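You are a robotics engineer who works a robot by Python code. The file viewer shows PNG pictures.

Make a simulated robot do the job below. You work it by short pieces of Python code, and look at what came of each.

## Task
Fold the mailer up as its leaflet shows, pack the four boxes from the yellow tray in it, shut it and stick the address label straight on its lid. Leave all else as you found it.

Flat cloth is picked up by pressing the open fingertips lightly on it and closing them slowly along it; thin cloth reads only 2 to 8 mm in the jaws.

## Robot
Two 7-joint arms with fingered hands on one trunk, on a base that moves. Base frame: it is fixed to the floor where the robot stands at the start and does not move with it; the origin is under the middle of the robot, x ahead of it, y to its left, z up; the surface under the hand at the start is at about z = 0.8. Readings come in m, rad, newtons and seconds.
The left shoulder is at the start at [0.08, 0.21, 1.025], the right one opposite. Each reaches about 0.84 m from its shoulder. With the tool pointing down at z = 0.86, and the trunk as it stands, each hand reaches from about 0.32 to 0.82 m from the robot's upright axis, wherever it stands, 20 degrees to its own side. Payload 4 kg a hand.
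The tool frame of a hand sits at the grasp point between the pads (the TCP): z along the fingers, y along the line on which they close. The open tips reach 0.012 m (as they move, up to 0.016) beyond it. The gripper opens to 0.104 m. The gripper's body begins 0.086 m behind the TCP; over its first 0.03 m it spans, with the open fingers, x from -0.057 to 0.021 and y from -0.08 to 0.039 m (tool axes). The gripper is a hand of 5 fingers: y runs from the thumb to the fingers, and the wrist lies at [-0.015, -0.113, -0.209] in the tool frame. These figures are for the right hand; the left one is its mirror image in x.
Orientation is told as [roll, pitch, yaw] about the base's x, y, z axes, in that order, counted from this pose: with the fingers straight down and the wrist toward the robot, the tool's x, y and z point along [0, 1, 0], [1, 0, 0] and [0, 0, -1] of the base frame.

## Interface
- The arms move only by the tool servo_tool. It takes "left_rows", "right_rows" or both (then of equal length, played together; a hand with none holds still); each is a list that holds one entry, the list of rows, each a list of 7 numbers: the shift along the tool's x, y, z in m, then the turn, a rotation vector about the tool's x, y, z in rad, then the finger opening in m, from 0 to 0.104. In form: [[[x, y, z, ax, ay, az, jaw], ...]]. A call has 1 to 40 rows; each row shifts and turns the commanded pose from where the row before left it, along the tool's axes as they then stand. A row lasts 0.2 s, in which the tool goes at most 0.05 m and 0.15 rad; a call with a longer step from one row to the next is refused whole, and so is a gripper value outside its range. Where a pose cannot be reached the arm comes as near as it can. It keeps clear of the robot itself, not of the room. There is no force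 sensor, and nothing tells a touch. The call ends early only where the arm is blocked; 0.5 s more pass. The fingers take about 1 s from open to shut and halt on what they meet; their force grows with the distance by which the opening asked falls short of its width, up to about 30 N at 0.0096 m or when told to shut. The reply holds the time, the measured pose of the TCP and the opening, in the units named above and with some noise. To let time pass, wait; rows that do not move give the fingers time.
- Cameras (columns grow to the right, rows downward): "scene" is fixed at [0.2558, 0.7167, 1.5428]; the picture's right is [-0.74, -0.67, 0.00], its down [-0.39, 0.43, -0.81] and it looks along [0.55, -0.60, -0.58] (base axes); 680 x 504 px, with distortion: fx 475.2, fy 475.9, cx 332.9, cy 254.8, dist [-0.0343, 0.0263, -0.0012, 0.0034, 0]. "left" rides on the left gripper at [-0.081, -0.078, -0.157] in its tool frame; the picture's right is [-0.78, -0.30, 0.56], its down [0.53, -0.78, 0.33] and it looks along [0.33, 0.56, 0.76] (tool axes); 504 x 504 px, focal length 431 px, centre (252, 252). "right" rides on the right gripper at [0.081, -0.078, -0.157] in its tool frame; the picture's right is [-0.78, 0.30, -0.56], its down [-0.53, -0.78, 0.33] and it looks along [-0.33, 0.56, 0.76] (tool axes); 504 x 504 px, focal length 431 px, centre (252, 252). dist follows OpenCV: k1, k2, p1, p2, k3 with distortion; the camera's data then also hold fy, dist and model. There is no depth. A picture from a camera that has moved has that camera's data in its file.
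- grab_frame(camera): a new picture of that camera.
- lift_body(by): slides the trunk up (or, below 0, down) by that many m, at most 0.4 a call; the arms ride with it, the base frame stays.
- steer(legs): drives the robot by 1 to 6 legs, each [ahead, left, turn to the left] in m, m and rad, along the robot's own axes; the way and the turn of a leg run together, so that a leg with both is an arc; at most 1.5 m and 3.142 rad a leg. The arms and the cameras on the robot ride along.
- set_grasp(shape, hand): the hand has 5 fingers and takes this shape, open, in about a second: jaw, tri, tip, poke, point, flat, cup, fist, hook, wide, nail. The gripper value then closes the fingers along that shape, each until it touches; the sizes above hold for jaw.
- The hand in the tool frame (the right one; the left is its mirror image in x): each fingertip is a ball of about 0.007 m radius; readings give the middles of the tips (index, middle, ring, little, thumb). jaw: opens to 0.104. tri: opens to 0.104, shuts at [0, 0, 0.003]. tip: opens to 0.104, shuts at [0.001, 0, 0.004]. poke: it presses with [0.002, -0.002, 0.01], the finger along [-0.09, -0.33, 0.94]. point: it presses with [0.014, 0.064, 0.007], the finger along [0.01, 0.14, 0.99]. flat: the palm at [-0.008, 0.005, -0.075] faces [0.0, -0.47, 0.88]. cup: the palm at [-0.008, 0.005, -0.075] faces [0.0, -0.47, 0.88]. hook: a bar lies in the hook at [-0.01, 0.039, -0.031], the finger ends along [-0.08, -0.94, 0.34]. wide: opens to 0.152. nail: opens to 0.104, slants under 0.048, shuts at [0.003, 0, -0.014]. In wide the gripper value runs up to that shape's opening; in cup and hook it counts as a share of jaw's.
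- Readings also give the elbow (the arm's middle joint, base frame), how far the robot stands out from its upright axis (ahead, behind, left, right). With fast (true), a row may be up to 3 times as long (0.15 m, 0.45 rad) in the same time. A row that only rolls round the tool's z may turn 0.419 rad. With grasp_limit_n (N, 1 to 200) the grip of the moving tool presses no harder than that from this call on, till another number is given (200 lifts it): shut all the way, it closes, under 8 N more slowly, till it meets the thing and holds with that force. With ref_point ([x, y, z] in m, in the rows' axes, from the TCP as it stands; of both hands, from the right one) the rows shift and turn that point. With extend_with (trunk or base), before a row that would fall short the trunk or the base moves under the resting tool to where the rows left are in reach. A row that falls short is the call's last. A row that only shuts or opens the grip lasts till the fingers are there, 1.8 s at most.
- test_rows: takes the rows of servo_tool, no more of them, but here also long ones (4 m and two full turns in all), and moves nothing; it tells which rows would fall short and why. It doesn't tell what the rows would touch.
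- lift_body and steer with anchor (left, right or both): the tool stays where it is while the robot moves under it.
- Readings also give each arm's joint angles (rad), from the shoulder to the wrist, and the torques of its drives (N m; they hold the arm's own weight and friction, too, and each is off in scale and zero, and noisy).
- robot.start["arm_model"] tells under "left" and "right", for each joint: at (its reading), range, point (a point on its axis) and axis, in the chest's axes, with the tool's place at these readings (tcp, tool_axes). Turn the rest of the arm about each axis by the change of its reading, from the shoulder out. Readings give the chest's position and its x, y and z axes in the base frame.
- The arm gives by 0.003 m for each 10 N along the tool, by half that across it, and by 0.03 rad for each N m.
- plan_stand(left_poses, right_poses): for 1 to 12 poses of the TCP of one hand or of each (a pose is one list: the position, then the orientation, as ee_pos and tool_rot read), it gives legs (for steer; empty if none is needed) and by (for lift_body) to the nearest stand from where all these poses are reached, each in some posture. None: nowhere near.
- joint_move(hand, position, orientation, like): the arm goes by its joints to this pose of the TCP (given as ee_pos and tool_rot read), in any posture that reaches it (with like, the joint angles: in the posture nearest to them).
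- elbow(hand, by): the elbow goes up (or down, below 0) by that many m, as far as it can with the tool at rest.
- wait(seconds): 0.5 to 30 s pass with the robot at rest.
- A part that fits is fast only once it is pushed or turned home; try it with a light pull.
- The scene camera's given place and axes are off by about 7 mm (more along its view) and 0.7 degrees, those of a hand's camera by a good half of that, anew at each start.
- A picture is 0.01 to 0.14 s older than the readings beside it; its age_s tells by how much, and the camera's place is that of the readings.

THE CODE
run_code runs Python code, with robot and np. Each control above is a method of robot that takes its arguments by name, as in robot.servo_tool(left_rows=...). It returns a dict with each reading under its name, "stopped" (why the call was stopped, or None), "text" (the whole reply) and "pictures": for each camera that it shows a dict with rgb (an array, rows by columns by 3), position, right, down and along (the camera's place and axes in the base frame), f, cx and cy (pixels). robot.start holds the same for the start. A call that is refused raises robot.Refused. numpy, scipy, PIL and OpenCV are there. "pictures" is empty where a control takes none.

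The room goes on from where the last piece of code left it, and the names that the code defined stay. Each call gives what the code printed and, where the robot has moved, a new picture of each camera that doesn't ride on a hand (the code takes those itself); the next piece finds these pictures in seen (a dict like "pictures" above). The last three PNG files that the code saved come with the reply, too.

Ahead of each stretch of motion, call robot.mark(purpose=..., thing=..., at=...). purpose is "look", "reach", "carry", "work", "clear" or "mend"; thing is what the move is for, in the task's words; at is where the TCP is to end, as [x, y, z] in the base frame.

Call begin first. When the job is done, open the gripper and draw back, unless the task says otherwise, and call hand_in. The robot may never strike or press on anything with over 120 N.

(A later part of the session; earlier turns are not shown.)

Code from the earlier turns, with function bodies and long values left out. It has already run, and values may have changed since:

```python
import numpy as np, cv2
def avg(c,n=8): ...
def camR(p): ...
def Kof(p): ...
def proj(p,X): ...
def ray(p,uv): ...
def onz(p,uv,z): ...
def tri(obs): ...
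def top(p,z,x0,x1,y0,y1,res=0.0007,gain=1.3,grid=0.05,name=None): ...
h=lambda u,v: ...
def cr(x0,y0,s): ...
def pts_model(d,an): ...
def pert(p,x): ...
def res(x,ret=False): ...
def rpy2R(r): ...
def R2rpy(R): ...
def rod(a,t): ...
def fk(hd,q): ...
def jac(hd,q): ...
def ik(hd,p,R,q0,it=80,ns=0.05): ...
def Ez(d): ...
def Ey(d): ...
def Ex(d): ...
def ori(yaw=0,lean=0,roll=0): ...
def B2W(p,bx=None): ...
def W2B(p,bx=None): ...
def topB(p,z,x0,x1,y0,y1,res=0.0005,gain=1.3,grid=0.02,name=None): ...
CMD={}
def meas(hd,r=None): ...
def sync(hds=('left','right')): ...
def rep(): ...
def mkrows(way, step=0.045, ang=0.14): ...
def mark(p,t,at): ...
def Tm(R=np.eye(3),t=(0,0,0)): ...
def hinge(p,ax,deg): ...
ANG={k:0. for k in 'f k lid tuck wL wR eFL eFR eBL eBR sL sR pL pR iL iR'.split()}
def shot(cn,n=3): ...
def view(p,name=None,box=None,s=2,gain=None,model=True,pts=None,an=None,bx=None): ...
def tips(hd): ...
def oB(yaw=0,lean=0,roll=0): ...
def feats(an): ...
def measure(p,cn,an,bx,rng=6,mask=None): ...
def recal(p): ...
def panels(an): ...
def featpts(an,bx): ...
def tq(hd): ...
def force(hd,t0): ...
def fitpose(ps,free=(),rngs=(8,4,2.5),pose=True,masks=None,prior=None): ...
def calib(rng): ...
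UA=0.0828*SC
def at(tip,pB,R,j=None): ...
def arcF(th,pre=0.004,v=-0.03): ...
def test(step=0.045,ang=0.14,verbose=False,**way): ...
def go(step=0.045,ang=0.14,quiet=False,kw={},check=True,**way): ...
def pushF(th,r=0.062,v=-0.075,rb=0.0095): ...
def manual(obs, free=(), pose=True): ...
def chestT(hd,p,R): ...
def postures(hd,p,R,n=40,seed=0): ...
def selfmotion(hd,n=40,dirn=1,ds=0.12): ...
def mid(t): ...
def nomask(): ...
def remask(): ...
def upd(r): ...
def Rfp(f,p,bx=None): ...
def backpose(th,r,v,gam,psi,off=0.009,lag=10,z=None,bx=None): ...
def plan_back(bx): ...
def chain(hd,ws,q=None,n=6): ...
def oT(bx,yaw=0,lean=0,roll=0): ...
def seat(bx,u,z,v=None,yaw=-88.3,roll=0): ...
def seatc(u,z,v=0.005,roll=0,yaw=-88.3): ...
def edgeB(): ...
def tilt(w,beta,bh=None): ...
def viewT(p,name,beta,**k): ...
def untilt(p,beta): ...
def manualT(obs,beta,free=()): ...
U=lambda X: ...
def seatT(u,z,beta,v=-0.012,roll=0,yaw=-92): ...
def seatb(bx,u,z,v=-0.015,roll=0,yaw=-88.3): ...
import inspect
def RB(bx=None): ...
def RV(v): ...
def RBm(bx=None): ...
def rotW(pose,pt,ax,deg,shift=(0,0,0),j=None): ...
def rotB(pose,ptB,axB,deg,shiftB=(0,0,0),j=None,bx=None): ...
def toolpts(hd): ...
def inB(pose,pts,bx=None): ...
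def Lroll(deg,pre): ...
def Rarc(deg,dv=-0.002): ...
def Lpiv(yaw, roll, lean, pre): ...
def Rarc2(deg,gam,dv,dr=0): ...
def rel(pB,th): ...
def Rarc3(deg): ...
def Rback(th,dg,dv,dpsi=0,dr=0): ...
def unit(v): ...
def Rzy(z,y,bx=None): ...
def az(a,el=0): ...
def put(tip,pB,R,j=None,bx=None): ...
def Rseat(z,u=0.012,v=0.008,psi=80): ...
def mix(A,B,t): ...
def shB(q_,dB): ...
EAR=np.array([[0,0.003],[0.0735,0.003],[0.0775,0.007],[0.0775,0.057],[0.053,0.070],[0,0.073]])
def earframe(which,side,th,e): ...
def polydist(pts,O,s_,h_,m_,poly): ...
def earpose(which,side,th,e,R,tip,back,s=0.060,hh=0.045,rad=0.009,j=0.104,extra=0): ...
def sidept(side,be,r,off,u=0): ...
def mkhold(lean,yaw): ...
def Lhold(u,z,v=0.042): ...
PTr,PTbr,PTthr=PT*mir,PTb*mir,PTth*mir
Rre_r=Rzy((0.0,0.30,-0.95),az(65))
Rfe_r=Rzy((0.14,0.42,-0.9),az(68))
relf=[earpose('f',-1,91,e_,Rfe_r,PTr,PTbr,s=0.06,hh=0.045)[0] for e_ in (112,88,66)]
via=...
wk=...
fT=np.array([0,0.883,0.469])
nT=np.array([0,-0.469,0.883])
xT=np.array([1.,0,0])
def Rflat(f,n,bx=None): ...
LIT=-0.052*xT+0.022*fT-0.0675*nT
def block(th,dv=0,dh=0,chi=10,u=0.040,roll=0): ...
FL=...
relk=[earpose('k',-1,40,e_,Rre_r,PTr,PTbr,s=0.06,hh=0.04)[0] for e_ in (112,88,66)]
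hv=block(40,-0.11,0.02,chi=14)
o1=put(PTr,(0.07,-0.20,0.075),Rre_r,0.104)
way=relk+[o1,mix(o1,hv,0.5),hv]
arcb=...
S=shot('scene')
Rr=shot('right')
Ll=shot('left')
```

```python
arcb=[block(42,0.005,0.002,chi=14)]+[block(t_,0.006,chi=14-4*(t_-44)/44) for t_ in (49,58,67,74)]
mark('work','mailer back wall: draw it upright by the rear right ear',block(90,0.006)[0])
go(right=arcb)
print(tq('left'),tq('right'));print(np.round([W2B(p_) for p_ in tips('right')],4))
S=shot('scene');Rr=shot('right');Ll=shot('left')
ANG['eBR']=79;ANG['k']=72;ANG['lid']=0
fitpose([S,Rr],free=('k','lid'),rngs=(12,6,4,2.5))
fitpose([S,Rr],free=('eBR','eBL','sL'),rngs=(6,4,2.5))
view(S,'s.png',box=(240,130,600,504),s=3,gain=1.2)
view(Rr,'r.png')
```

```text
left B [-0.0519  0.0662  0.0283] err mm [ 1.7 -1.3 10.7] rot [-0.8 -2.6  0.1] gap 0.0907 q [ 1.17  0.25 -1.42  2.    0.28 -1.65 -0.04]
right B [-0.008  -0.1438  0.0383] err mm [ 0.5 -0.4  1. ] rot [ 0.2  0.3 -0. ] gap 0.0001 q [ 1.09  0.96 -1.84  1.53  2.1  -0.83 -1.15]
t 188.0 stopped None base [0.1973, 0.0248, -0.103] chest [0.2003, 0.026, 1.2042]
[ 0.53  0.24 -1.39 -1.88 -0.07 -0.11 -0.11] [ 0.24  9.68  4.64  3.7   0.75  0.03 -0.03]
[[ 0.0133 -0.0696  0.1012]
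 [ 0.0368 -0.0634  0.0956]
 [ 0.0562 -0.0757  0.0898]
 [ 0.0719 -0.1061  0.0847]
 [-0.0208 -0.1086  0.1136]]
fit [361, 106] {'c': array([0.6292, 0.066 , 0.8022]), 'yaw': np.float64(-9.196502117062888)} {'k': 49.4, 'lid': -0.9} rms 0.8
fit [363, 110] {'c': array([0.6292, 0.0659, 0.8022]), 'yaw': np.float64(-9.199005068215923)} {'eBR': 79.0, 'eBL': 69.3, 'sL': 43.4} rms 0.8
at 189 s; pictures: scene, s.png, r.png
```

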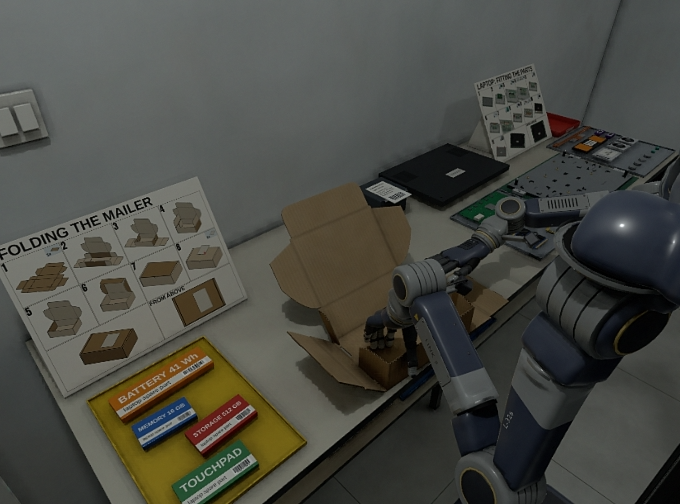

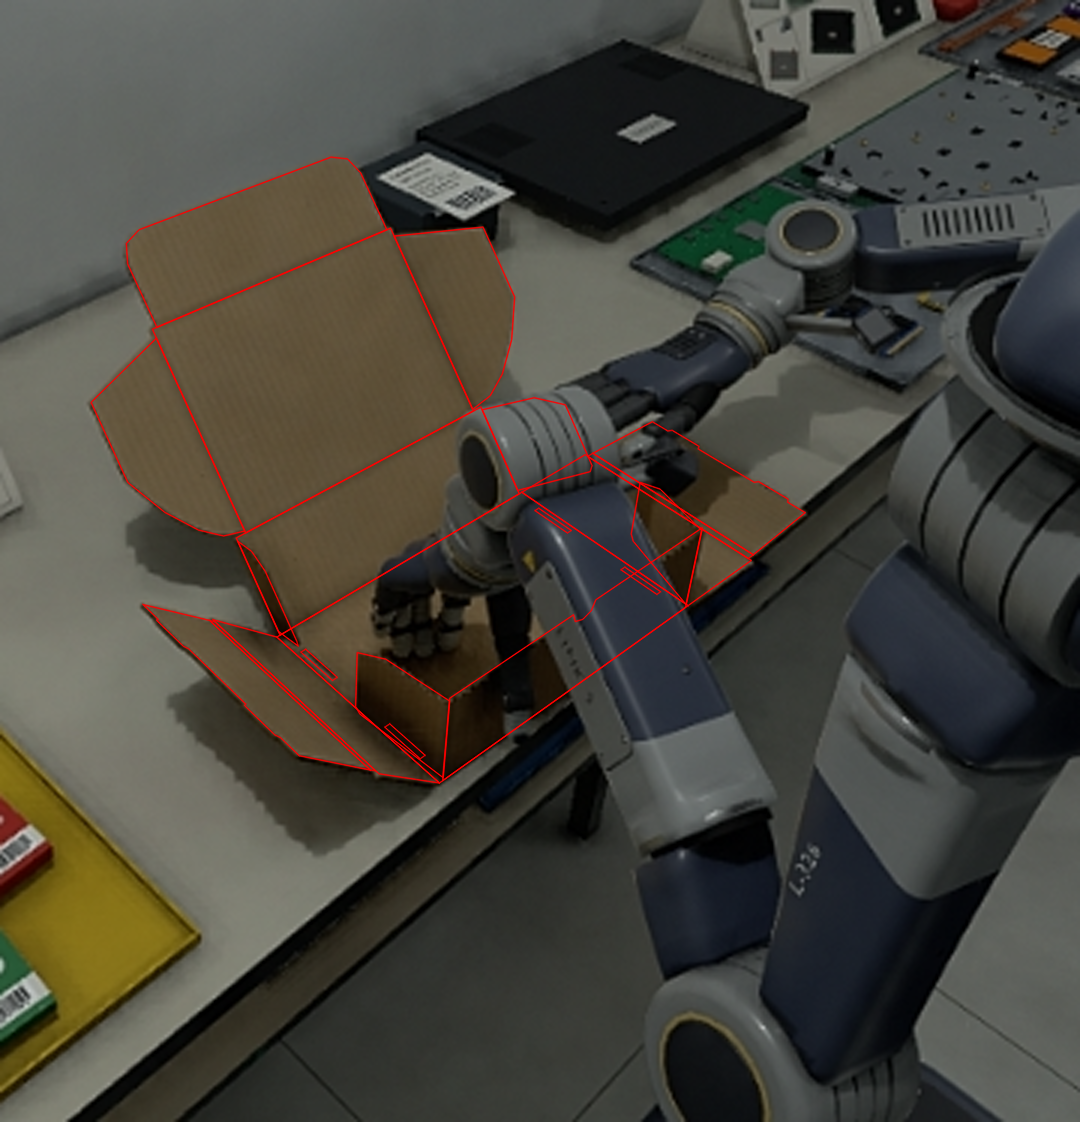

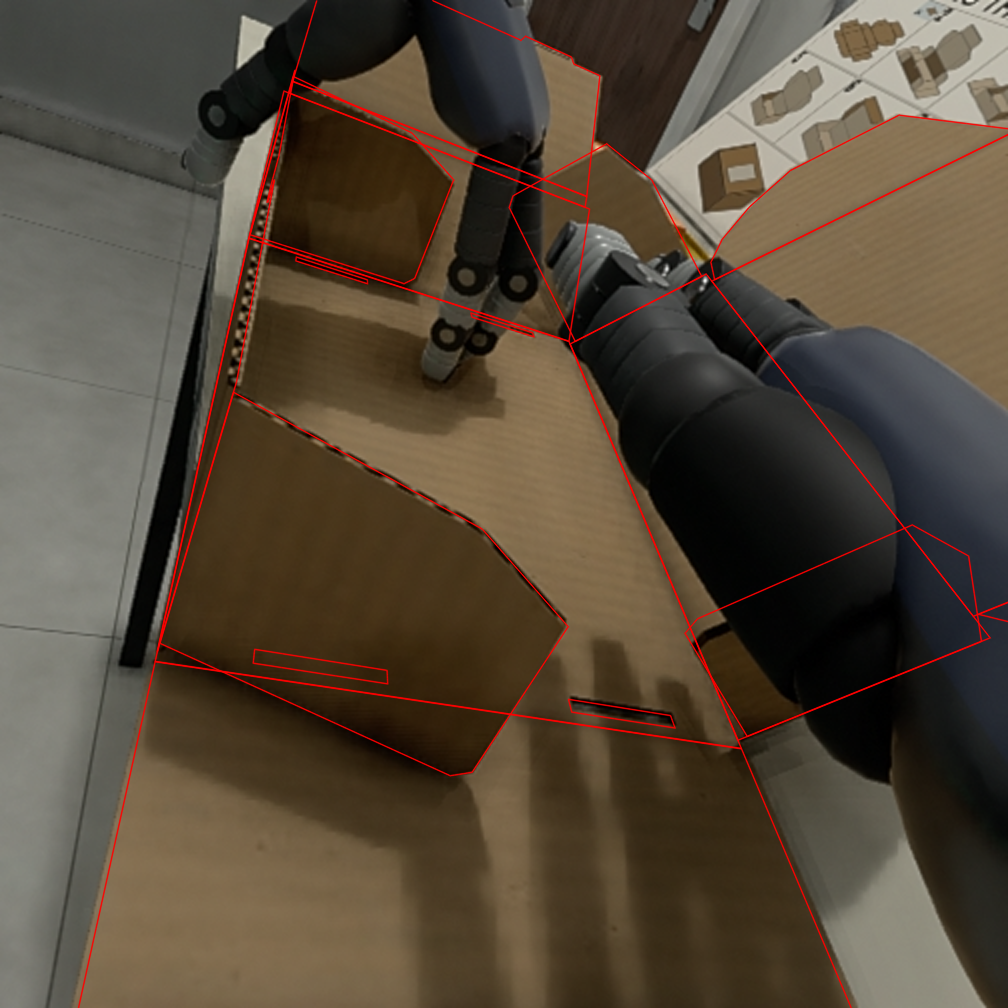

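```python
for e_ in (80,100,110,120,130,140):
    O,s_,h_,m_=earframe('k',-1,ANG['k'],e_)
    P=[O+a_*s_+b_*h_ for a_,b_ in EAR]
    print(e_,np.round([proj(Rr,B2W(p_)) for p_ in P[1:5]]).astype(int).reshape(-1,2).tolist(),np.round(P[3],3),np.round(P[4],3))
view(Rr,'r.png',box=(300,260,460,420),s=6,gain=1.8,model=False)
view(Ll,'l.png')
view(S,'s.png',box=(380,230,490,320),s=9,gain=1.5,model=False)
```

```text
80 [[341, 314], [347, 307], [453, 260], [483, 276]] [ 0.061 -0.136  0.093] [ 0.088 -0.132  0.087]
100 [[326, 277], [330, 268], [425, 225], [463, 251]] [ 0.061 -0.109  0.093] [ 0.088 -0.114  0.087]
110 [[322, 266], [325, 256], [415, 215], [455, 244]] [ 0.064 -0.096  0.091] [ 0.089 -0.105  0.086]
120 [[319, 259], [323, 249], [407, 210], [448, 239]] [ 0.068 -0.084  0.087] [ 0.092 -0.096  0.083]
130 [[319, 255], [322, 247], [402, 209], [443, 238]] [ 0.074 -0.073  0.082] [ 0.096 -0.089  0.08 ]
140 [[320, 256], [323, 247], [399, 212], [439, 239]] [ 0.081 -0.064  0.076] [ 0.101 -0.082  0.075]
at 189 s; pictures: r.png, l.png, s.png
```

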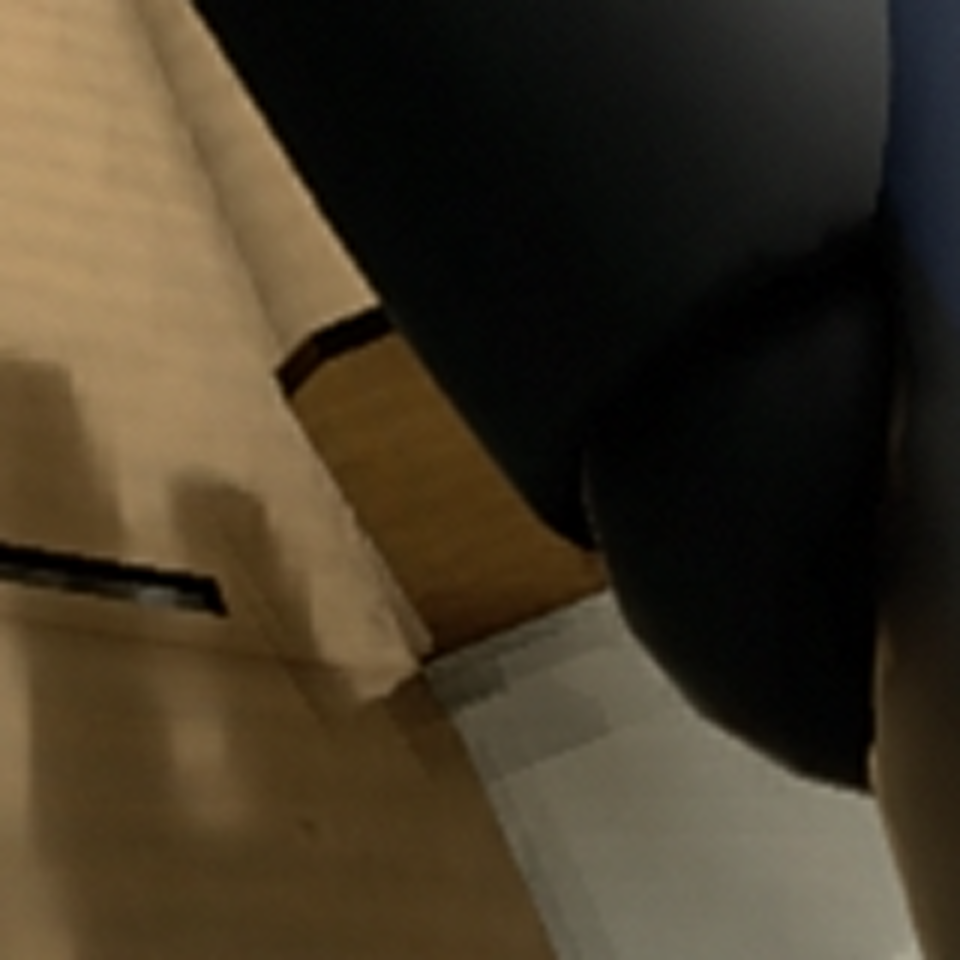

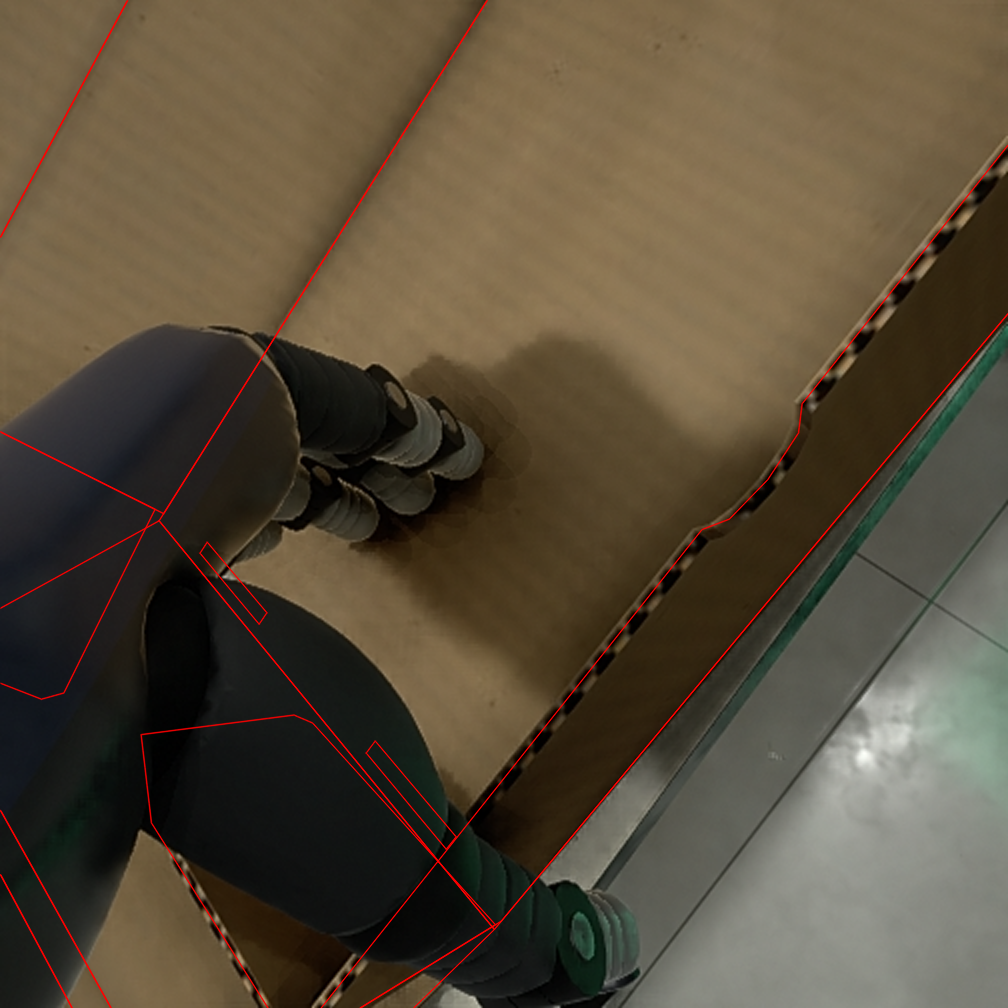

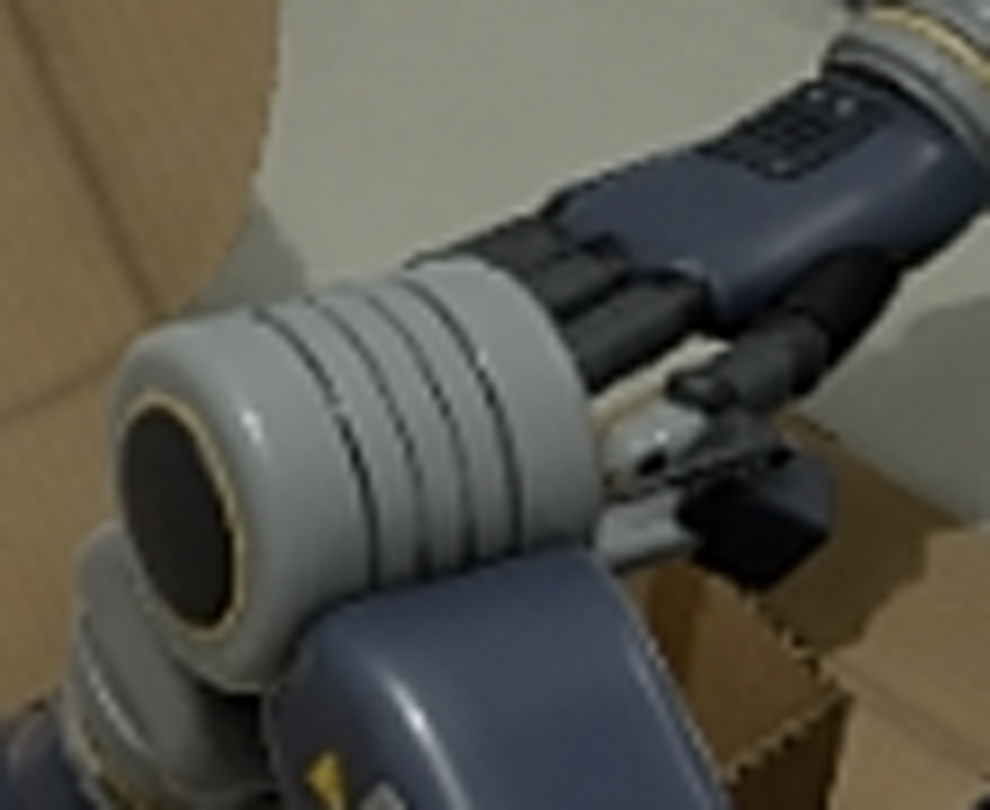

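```python
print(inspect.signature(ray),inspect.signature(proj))
def onplane(pic,px,P0,n):
    o=np.array(pic['position']) if 'position' in pic else None
    r_=ray(pic,*px) if len(inspect.signature(ray).parameters)>=3 else ray(pic,px)
    if isinstance(r_,tuple): o,r_=r_
    t_=((P0-o)@n)/(r_@n);return o+t_*r_
pL,RL=meas('left')
for nm,px in [('tip',(437,366)),('DIP',(448,335)),('PIP',(465,275)),('MCP',(500,150)),('palm',(430,90)),('back',(548,110))]:
    P=onplane(Rr,(px[0]/2,px[1]/2),pL+RL@np.array([-0.012 if nm in('DIP','PIP') else -0.006,0,0]),RL[:,0])
    q_=(P-pL)@RL
    print(nm,np.round(q_,4),'f,n',round(q_@fT,4),round(q_@nT,4))
pR,RR=meas('right')
tp=toolpts('right')
pts=[pR+RR@(t_-fT*d_) for t_ in tp for d_ in (0,0.02,0.04,0.06,0.08)]
view(S,'s.png',box=(380,210,510,320),s=8,gain=1.5,model=False,pts=pts)
view(Rr,'r.png',model=False,pts=pts)
```

```text
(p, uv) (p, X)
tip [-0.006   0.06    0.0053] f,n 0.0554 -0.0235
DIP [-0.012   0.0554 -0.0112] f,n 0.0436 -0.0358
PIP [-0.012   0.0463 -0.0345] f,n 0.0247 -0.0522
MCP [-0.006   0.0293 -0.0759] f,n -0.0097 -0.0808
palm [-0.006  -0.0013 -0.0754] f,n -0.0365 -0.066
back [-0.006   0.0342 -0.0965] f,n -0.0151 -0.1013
at 189 s; pictures: s.png, r.png
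```

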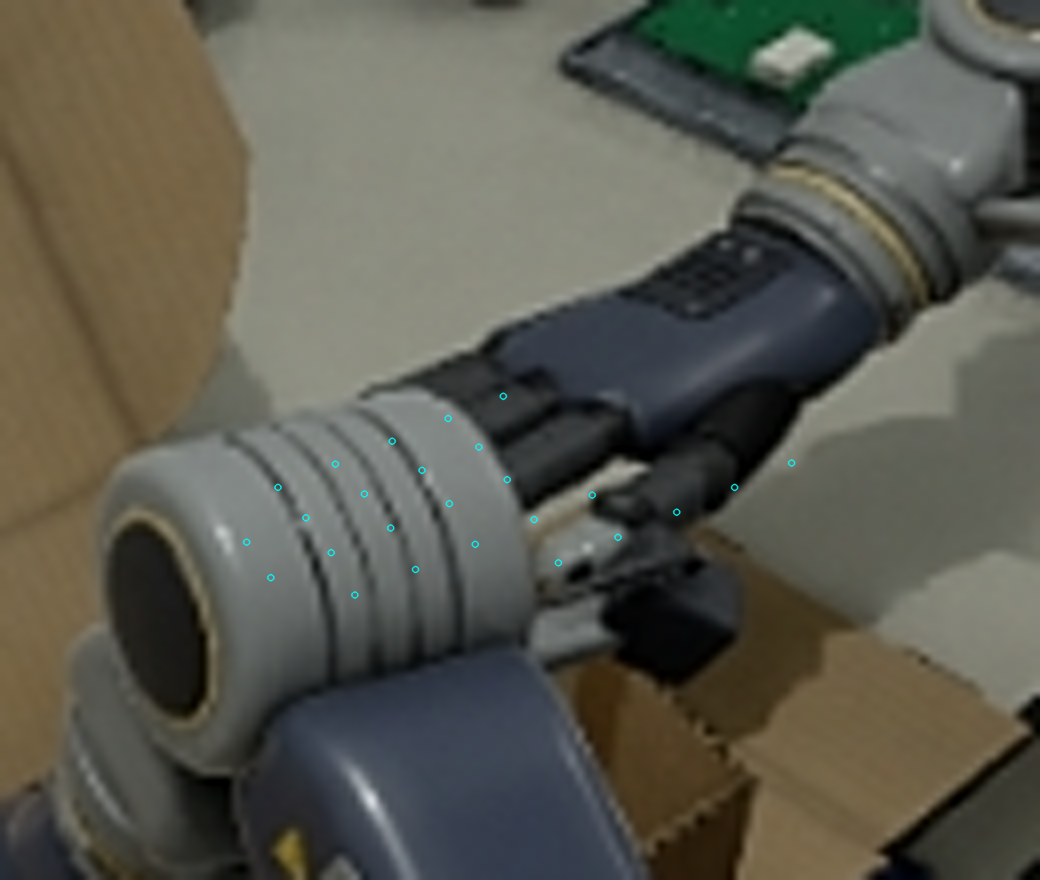

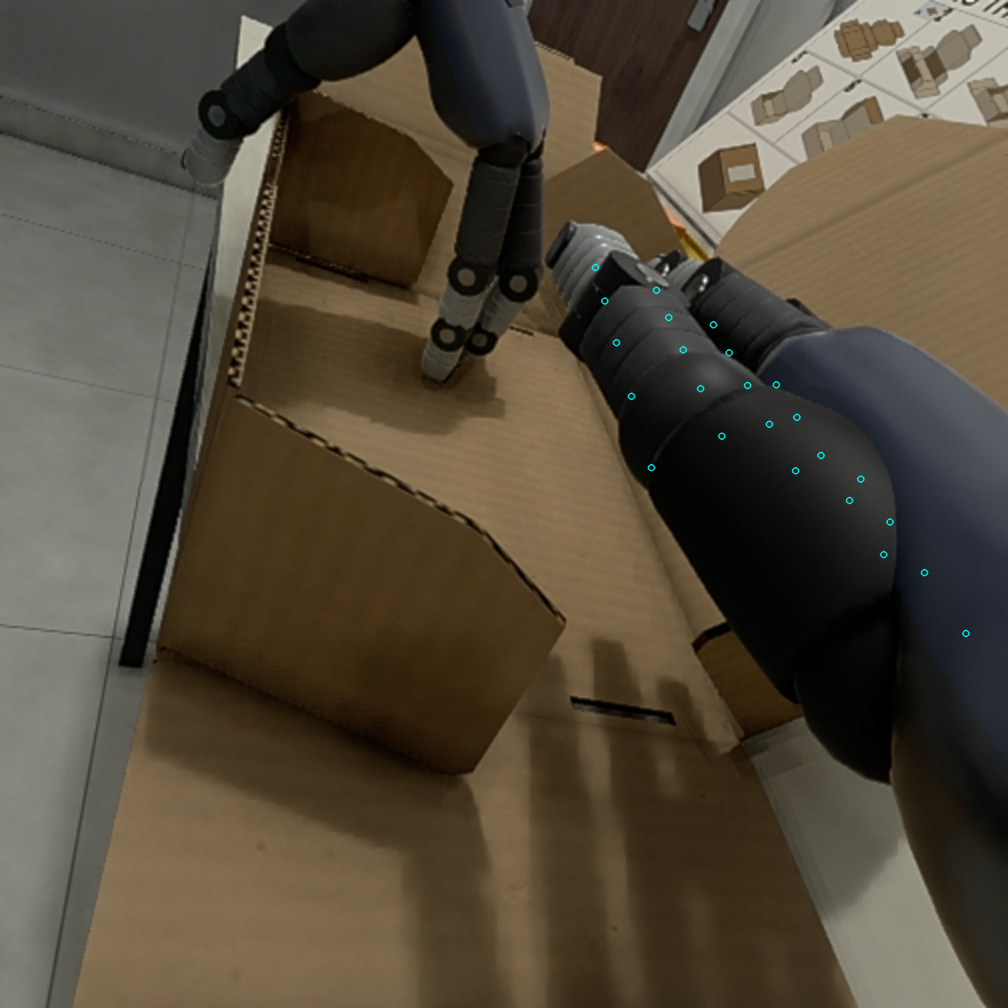

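```python
def hp(x,f,n): return x*xT+f*fT+n*nT
FING={'idx':(hp(0.008,-0.012,-0.082),hp(0.0113,0.0737,-0.0675),0.008),'mid':(hp(-0.010,-0.008,-0.082),hp(-0.0108,0.0845,-0.0685),0.008),
      'ring':(hp(-0.028,-0.012,-0.082),hp(-0.0326,0.075,-0.0675),0.0078),'lit':(hp(-0.045,-0.022,-0.082),hp(-0.0556,0.050,-0.0675),0.007),
      'th':(hp(0.026,-0.03,-0.071),hp(0.040,0.0277,-0.0667),0.0098)}
LIT=hp(-0.0512,0.02,-0.0755)
def block2(th,dv=0,dh=0,chi=10,u=0.045,roll=4,pitch=10):
    R_=Rflat(az(90-chi,pitch),(0,0,-1)+np.zeros(3)) if False else Rflat(az(90-chi,pitch),az(90-chi,pitch-90))
    q_=put(LIT,(u,-0.134,0.0712+0.007+dh),R_,0.104)
    q_=rotB(q_,(u,0,0.078+dh),(0,1,0),roll,(0,dv,0))
    return rotB(q_,(UA,0,0),(0,1,0),90-th,(0,0,0),0.104)
WING=np.array([[0,0.077],[0.017,0.081],[0.033,0.093],[0.05,0.115],[0.066,0.145],[0.066,0.205],[0,0.228]])
def clear(q_,th,e,thf=91,ef=70):
    out={}
    t_=np.radians(th);w_=np.array([np.cos(t_),0,np.sin(t_)]);n_=np.array([-np.sin(t_),0,np.cos(t_)])
    sw=np.array([0,-0.82,0])+0.574*n_
    for nm,(A_,B_,r_) in FING.items():
        pts=inB(q_,[A_+(B_-A_)*t+(-0.002*4*t*(1-t))*nT*(nm!='th') for t in np.linspace(0,1,40)])
        out[nm]=[round(1000*(polydist(pts,*earframe('k',-1,th,e),EAR).min()-r_),1),round(1000*(polydist(pts,*earframe('f',-1,thf,ef),EAR).min()-r_),1),round(1000*(polydist(pts,np.array([UA,-0.1145,0]),sw,w_,np.cross(sw,w_),WING).min()-r_),1)]
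    return out
print('now',clear(meas('right'),49.4,74))
for kw_ in [dict(),dict(roll=0),dict(roll=7),dict(pitch=5,roll=5)]:
    print(kw_,clear(block2(90,**kw_),90,74), np.round(inB(block2(90,**kw_),list(FL)+[[-0.015,-0.113,-0.209]]),3).tolist())
print(clear(block2(49,dh=0.008),49,74))
```

```text
now {'idx': [np.float64(50.0), np.float64(53.8), np.float64(115.8)], 'mid': [np.float64(33.0), np.float64(58.9), np.float64(96.1)], 'ring': [np.float64(15.4), np.float64(65.0), np.float64(76.6)], 'lit': [np.float64(-0.3), np.float64(75.1), np.float64(53.8)], 'th': [np.float64(66.0), np.float64(36.2), np.float64(140.0)]}
{} {'idx': [np.float64(28.6), np.float64(12.2), np.float64(69.2)], 'mid': [np.float64(18.2), np.float64(20.2), np.float64(51.3)], 'ring': [np.float64(7.1), np.float64(29.4), np.float64(33.8)], 'lit': [np.float64(0.3), np.float64(43.9), np.float64(16.5)], 'th': [np.float64(41.5), np.float64(-5.6), np.float64(93.5)]} [[-0.007, -0.07, 0.083], [0.017, -0.063, 0.085], [0.036, -0.076, 0.08], [0.055, -0.104, 0.075], [-0.044, -0.109, 0.077], [-0.028, -0.349, 0.101]]
{'roll': 0} {'idx': [np.float64(25.7), np.float64(8.2), np.float64(70.8)], 'mid': [np.float64(15.7), np.float64(17.4), np.float64(52.5)], 'ring': [np.float64(5.9), np.float64(28.0), np.float64(34.4)], 'lit': [np.float64(0.3), np.float64(43.6), np.float64(16.5)], 'th': [np.float64(39.4), np.float64(-9.2), np.float64(95.4)]} [[-0.007, -0.07, 0.08], [0.016, -0.063, 0.083], [0.036, -0.076, 0.08], [0.055, -0.104, 0.076], [-0.043, -0.109, 0.071], [-0.03, -0.349, 0.096]]
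{'roll': 7} {'idx': [np.float64(30.8), np.float64(15.2), np.float64(67.7)], 'mid': [np.float64(19.9), np.float64(22.4), np.float64(50.3)], 'ring': [np.float64(8.0), np.float64(30.5), np.float64(33.2)], 'lit': [np.float64(0.2), np.float64(44.2), np.float64(16.5)], 'th': [np.float64(43.2), np.float64(-1.1), np.float64(91.9)]} [[-0.007, -0.07, 0.086], [0.017, -0.063, 0.086], [0.037, -0.076, 0.081], [0.054, -0.104, 0.075], [-0.044, -0.109, 0.082], [-0.027, -0.349, 0.105]]
{'pitch': 5, 'roll': 5} {'idx': [np.float64(30.4), np.float64(14.8), np.float64(68.0)], 'mid': [np.float64(19.7), np.float64(22.9), np.float64(50.6)], 'ring': [np.float64(7.8), np.float64(31.5), np.float64(33.5)], 'lit': [np.float64(0.0), np.float64(45.5), np.float64(16.7)], 'th': [np.float64(42.9), np.float64(-2.5), np.float64(91.5)]} [[-0.007, -0.07, 0.079], [0.017, -0.063, 0.08], [0.036, -0.076, 0.076], [0.054, -0.105, 0.072], [-0.044, -0.11, 0.078], [-0.026, -0.346, 0.121]]
{'idx': [np.float64(34.9), np.float64(100.5), np.float64(66.6)], 'mid': [np.float64(25.2), np.float64(102.1), np.float64(49.0)], 'ring': [np.float64(14.3), np.float64(105.7), np.float64(31.6)], 'lit': [np.float64(8.2), np.float64(112.0), np.float64(13.4)], 'th': [np.float64(44.5), np.float64(89.1), np.float64(90.4)]}
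at 189 s; pictures: none, as the robot has not moved
```

```python
pr=(CMD['right'][0].copy(),CMD['right'][1].copy(),0.104)
b0=block2(46,dh=0.010,roll=6,pitch=7,chi=12)
way=[shB(pr,(0.004,0,0.009)),shB(mix(pr,b0,0.5),(0.002,0,0.013)),b0,block2(47,dh=0.0,roll=7,pitch=7,chi=12)]+[block2(t_,dh=-0.003,roll=9,pitch=7,chi=11) for t_ in (52,60,68,76)]
for q_,t_ in zip(way,(49,49,49,48,53,61,69,77)): print({k_:[float(x_) for x_ in v_] for k_,v_ in clear(q_,t_,74).items()})
mark('mend','mailer back wall: seat the finger on the rear right ear again and draw the wall up',way[-1][0])
go(right=way)
print(tq('left'),tq('right'));print(np.round([W2B(p_) for p_ in tips('right')],4));print(np.round(toolpts('right')-FL,4))
S=shot('scene');Rr=shot('right');Ll=shot('left')
ANG['eBR']=74;ANG['k']=76;ANG['lid']=0
fitpose([S,Rr],free=('k','lid'),rngs=(12,6,4,2.5))
view(S,'s.png',box=(240,130,600,504),s=3,gain=1.2)
view(Rr,'r.png')
```

```text
{'idx': [53.4, 62.3, 116.1], 'mid': [36.4, 67.5, 96.5], 'ring': [19.9, 73.2, 76.9], 'lit': [8.2, 82.6, 54.7], 'th': [69.1, 44.6, 139.6]}
{'idx': [46.5, 95.9, 90.3], 'mid': [34.3, 97.2, 71.7], 'ring': [25.4, 101.0, 53.0], 'lit': [14.7, 107.7, 32.9], 'th': [60.3, 82.8, 113.0]}
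{'idx': [41.0, 111.8, 59.3], 'mid': [29.5, 112.1, 42.0], 'ring': [19.0, 114.7, 25.4], 'lit': [11.0, 119.8, 8.1], 'th': [47.9, 101.6, 82.5]}
{'idx': [32.3, 101.1, 65.9], 'mid': [21.1, 101.4, 48.6], 'ring': [8.6, 104.2, 31.7], 'lit': [0.5, 109.8, 15.1], 'th': [43.7, 91.4, 89.6]}
{'idx': [31.2, 91.3, 65.5], 'mid': [19.5, 91.6, 48.6], 'ring': [6.5, 94.6, 32.0], 'lit': [-2.4, 100.8, 16.5], 'th': [43.5, 82.1, 89.2]}
{'idx': [31.2, 76.7, 65.5], 'mid': [19.5, 77.5, 48.6], 'ring': [6.5, 81.7, 32.0], 'lit': [-2.4, 89.2, 16.5], 'th': [43.5, 65.9, 89.2]}
{'idx': [31.2, 61.8, 65.5], 'mid': [19.5, 63.1, 48.6], 'ring': [6.5, 68.3, 32.0], 'lit': [-2.4, 77.3, 16.5], 'th': [43.5, 48.0, 89.2]}
{'idx': [31.2, 45.8, 65.5], 'mid': [19.5, 48.5, 48.6], 'ring': [6.5, 54.6, 32.0], 'lit': [-2.4, 65.1, 16.5], 'th': [43.5, 29.8, 89.2]}
left B [-0.0519  0.0657  0.0282] err mm [ 1.8 -1.5 10.6] rot [-0.8 -2.6  0.1] gap 0.0907 q [ 1.17  0.25 -1.42  2.    0.28 -1.65 -0.04]
right B [-0.0165 -0.1327  0.0317] err mm [-2.4  1.9  0.6] rot [-0. -0.  0.] gap 0.0001 q [ 1.12  0.85 -1.84  1.46  2.17 -0.88 -1.21]
t 192.1 stopped None base [0.1974, 0.0248, -0.103] chest [0.2003, 0.0261, 1.2039]
[ 0.08  0.82 -0.98 -1.99 -0.06 -0.26 -0.05] [-0.06  8.49  3.45  4.03  0.62 -0.17  0.07]
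[[ 0.0134 -0.0668  0.1001]
 [ 0.0364 -0.0607  0.093 ]
 [ 0.0548 -0.0728  0.0841]
 [ 0.0685 -0.1032  0.0752]
 [-0.021  -0.1059  0.1112]]
[[ 0.0005 -0.0009  0.001 ]
 [ 0.0002 -0.0009  0.0011]
 [-0.0003  0.0009  0.0006]
 [ 0.0011 -0.0007 -0.0005]
 [-0.0004  0.0012 -0.0014]]
fit [359, 102] {'c': array([0.628 , 0.0663, 0.8022]), 'yaw': np.float64(-9.203681458044363)} {'k': 74.7, 'lid': -1.9} rms 0.85
at 193 s; pictures: scene, s.png, r.png
```

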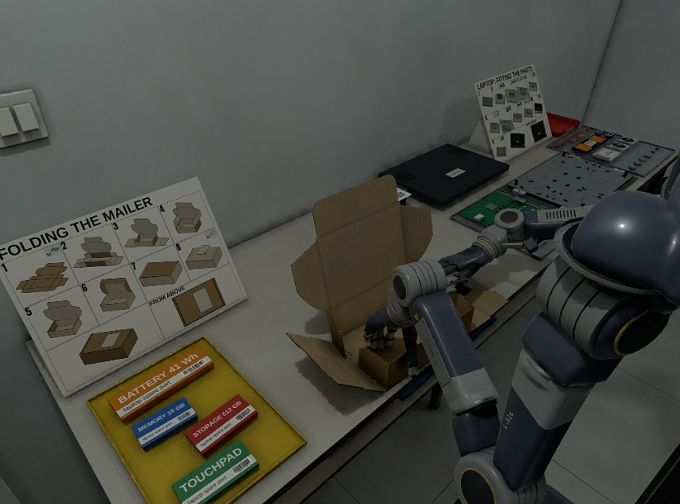

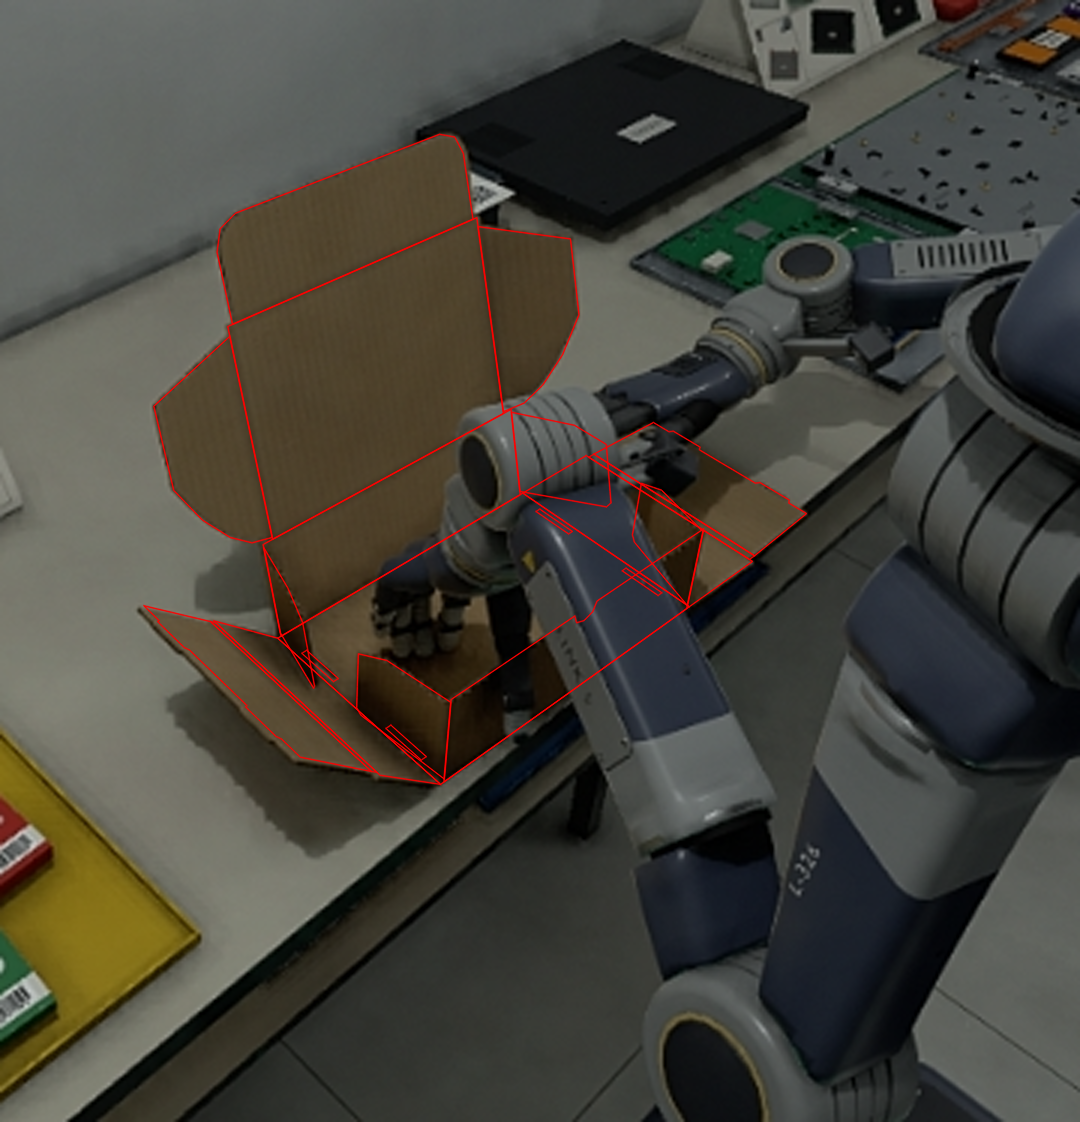

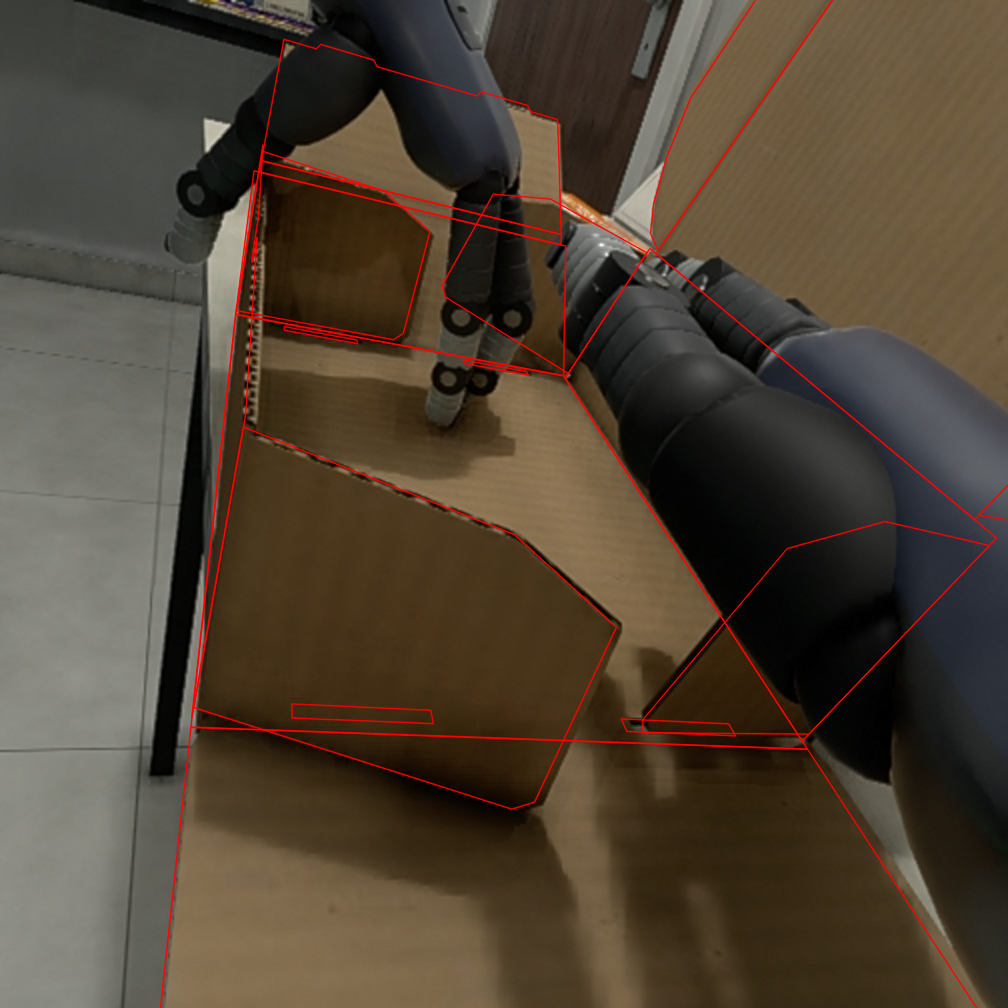

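```python
way=[block2(83,dh=-0.0035,roll=9,pitch=7,chi=10),block2(88,dh=-0.004,roll=9,pitch=7,chi=10),block2(90,dh=-0.0045,roll=8.5,pitch=7,chi=10)]
print({k_:[float(x_) for x_ in v_] for k_,v_ in clear(way[-1],90,74).items()})
mark('work','mailer back and front wall: hold both upright by the right ears',way[-1][0])
go(right=way)
print(tq('left'),tq('right'));print(np.round([W2B(p_) for p_ in tips('right')],4));print(np.round(toolpts('right')-FL,4))
S=shot('scene');Rr=shot('right');Ll=shot('left')
ANG['k']=89;ANG['eBL']=84
fitpose([S,Rr],free=('k','lid'),rngs=(8,4,2.5))
fitpose([S,Rr],free=('eBR','eBL','sL','eFR'),rngs=(6,4,2.5),pose=False)
print({k_:[float(x_) for x_ in v_] for k_,v_ in clear(meas('right'),ANG['k'],ANG['eBR']).items()})
view(S,'s.png',box=(240,130,600,504),s=3,gain=1.2)
view(Rr,'r.png')
```

```text
{'idx': [29.0, 13.8, 67.9], 'mid': [17.4, 20.8, 50.9], 'ring': [4.8, 29.1, 34.1], 'lit': [-4.2, 43.3, 18.7], 'th': [42.8, -2.3, 91.8]}
left B [-0.0508  0.0659  0.0282] err mm [ 1.6 -1.2 10.6] rot [-0.7 -2.7  0. ] gap 0.0907 q [ 1.17  0.25 -1.42  2.    0.28 -1.65 -0.04]
right B [-0.0185 -0.1349  0.0086] err mm [-0.4  0.7  3.7] rot [ 0.  -0.3 -0.1] gap 0.0001 q [ 1.27  0.73 -1.89  1.49  2.08 -0.86 -1.5 ]
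t 194.4 stopped None base [0.1973, 0.0248, -0.103] chest [0.1998, 0.0263, 1.2039]
[ 0.39  0.35 -1.37 -1.84  0.05 -0.34 -0.11] [0.56 7.66 2.07 2.65 0.02 0.04 0.28]
[[-0.008  -0.0691  0.0826]
 [ 0.016  -0.0626  0.0817]
 [ 0.0362 -0.0745  0.0776]
 [ 0.0522 -0.1038  0.0709]
 [-0.0436 -0.1087  0.0844]]
[[ 0.0005 -0.0009  0.001 ]
 [ 0.0002 -0.0009  0.0011]
 [-0.0003  0.0009  0.0006]
 [ 0.001  -0.0009  0.0012]
 [-0.0004  0.0012 -0.0014]]
fit [332, 92] {'c': array([0.6294, 0.0664, 0.8022]), 'yaw': np.float64(-9.580248622538685)} {'k': 92.3, 'lid': -2.0} rms 0.86
fit [343, 101] {'c': array([0.6294, 0.0664, 0.8022]), 'yaw': np.float64(-9.58024862453664)} {'eBR': 74.0, 'eBL': 89.6, 'sL': 41.7, 'eFR': 67.5} rms 0.77
{'idx': [34.0, 16.4, 63.2], 'mid': [22.2, 23.5, 46.6], 'ring': [9.4, 30.9, 30.3], 'lit': [0.8, 44.0, 14.6], 'th': [44.7, 1.2, 86.8]}
at 195 s; pictures: scene, s.png, r.png
```

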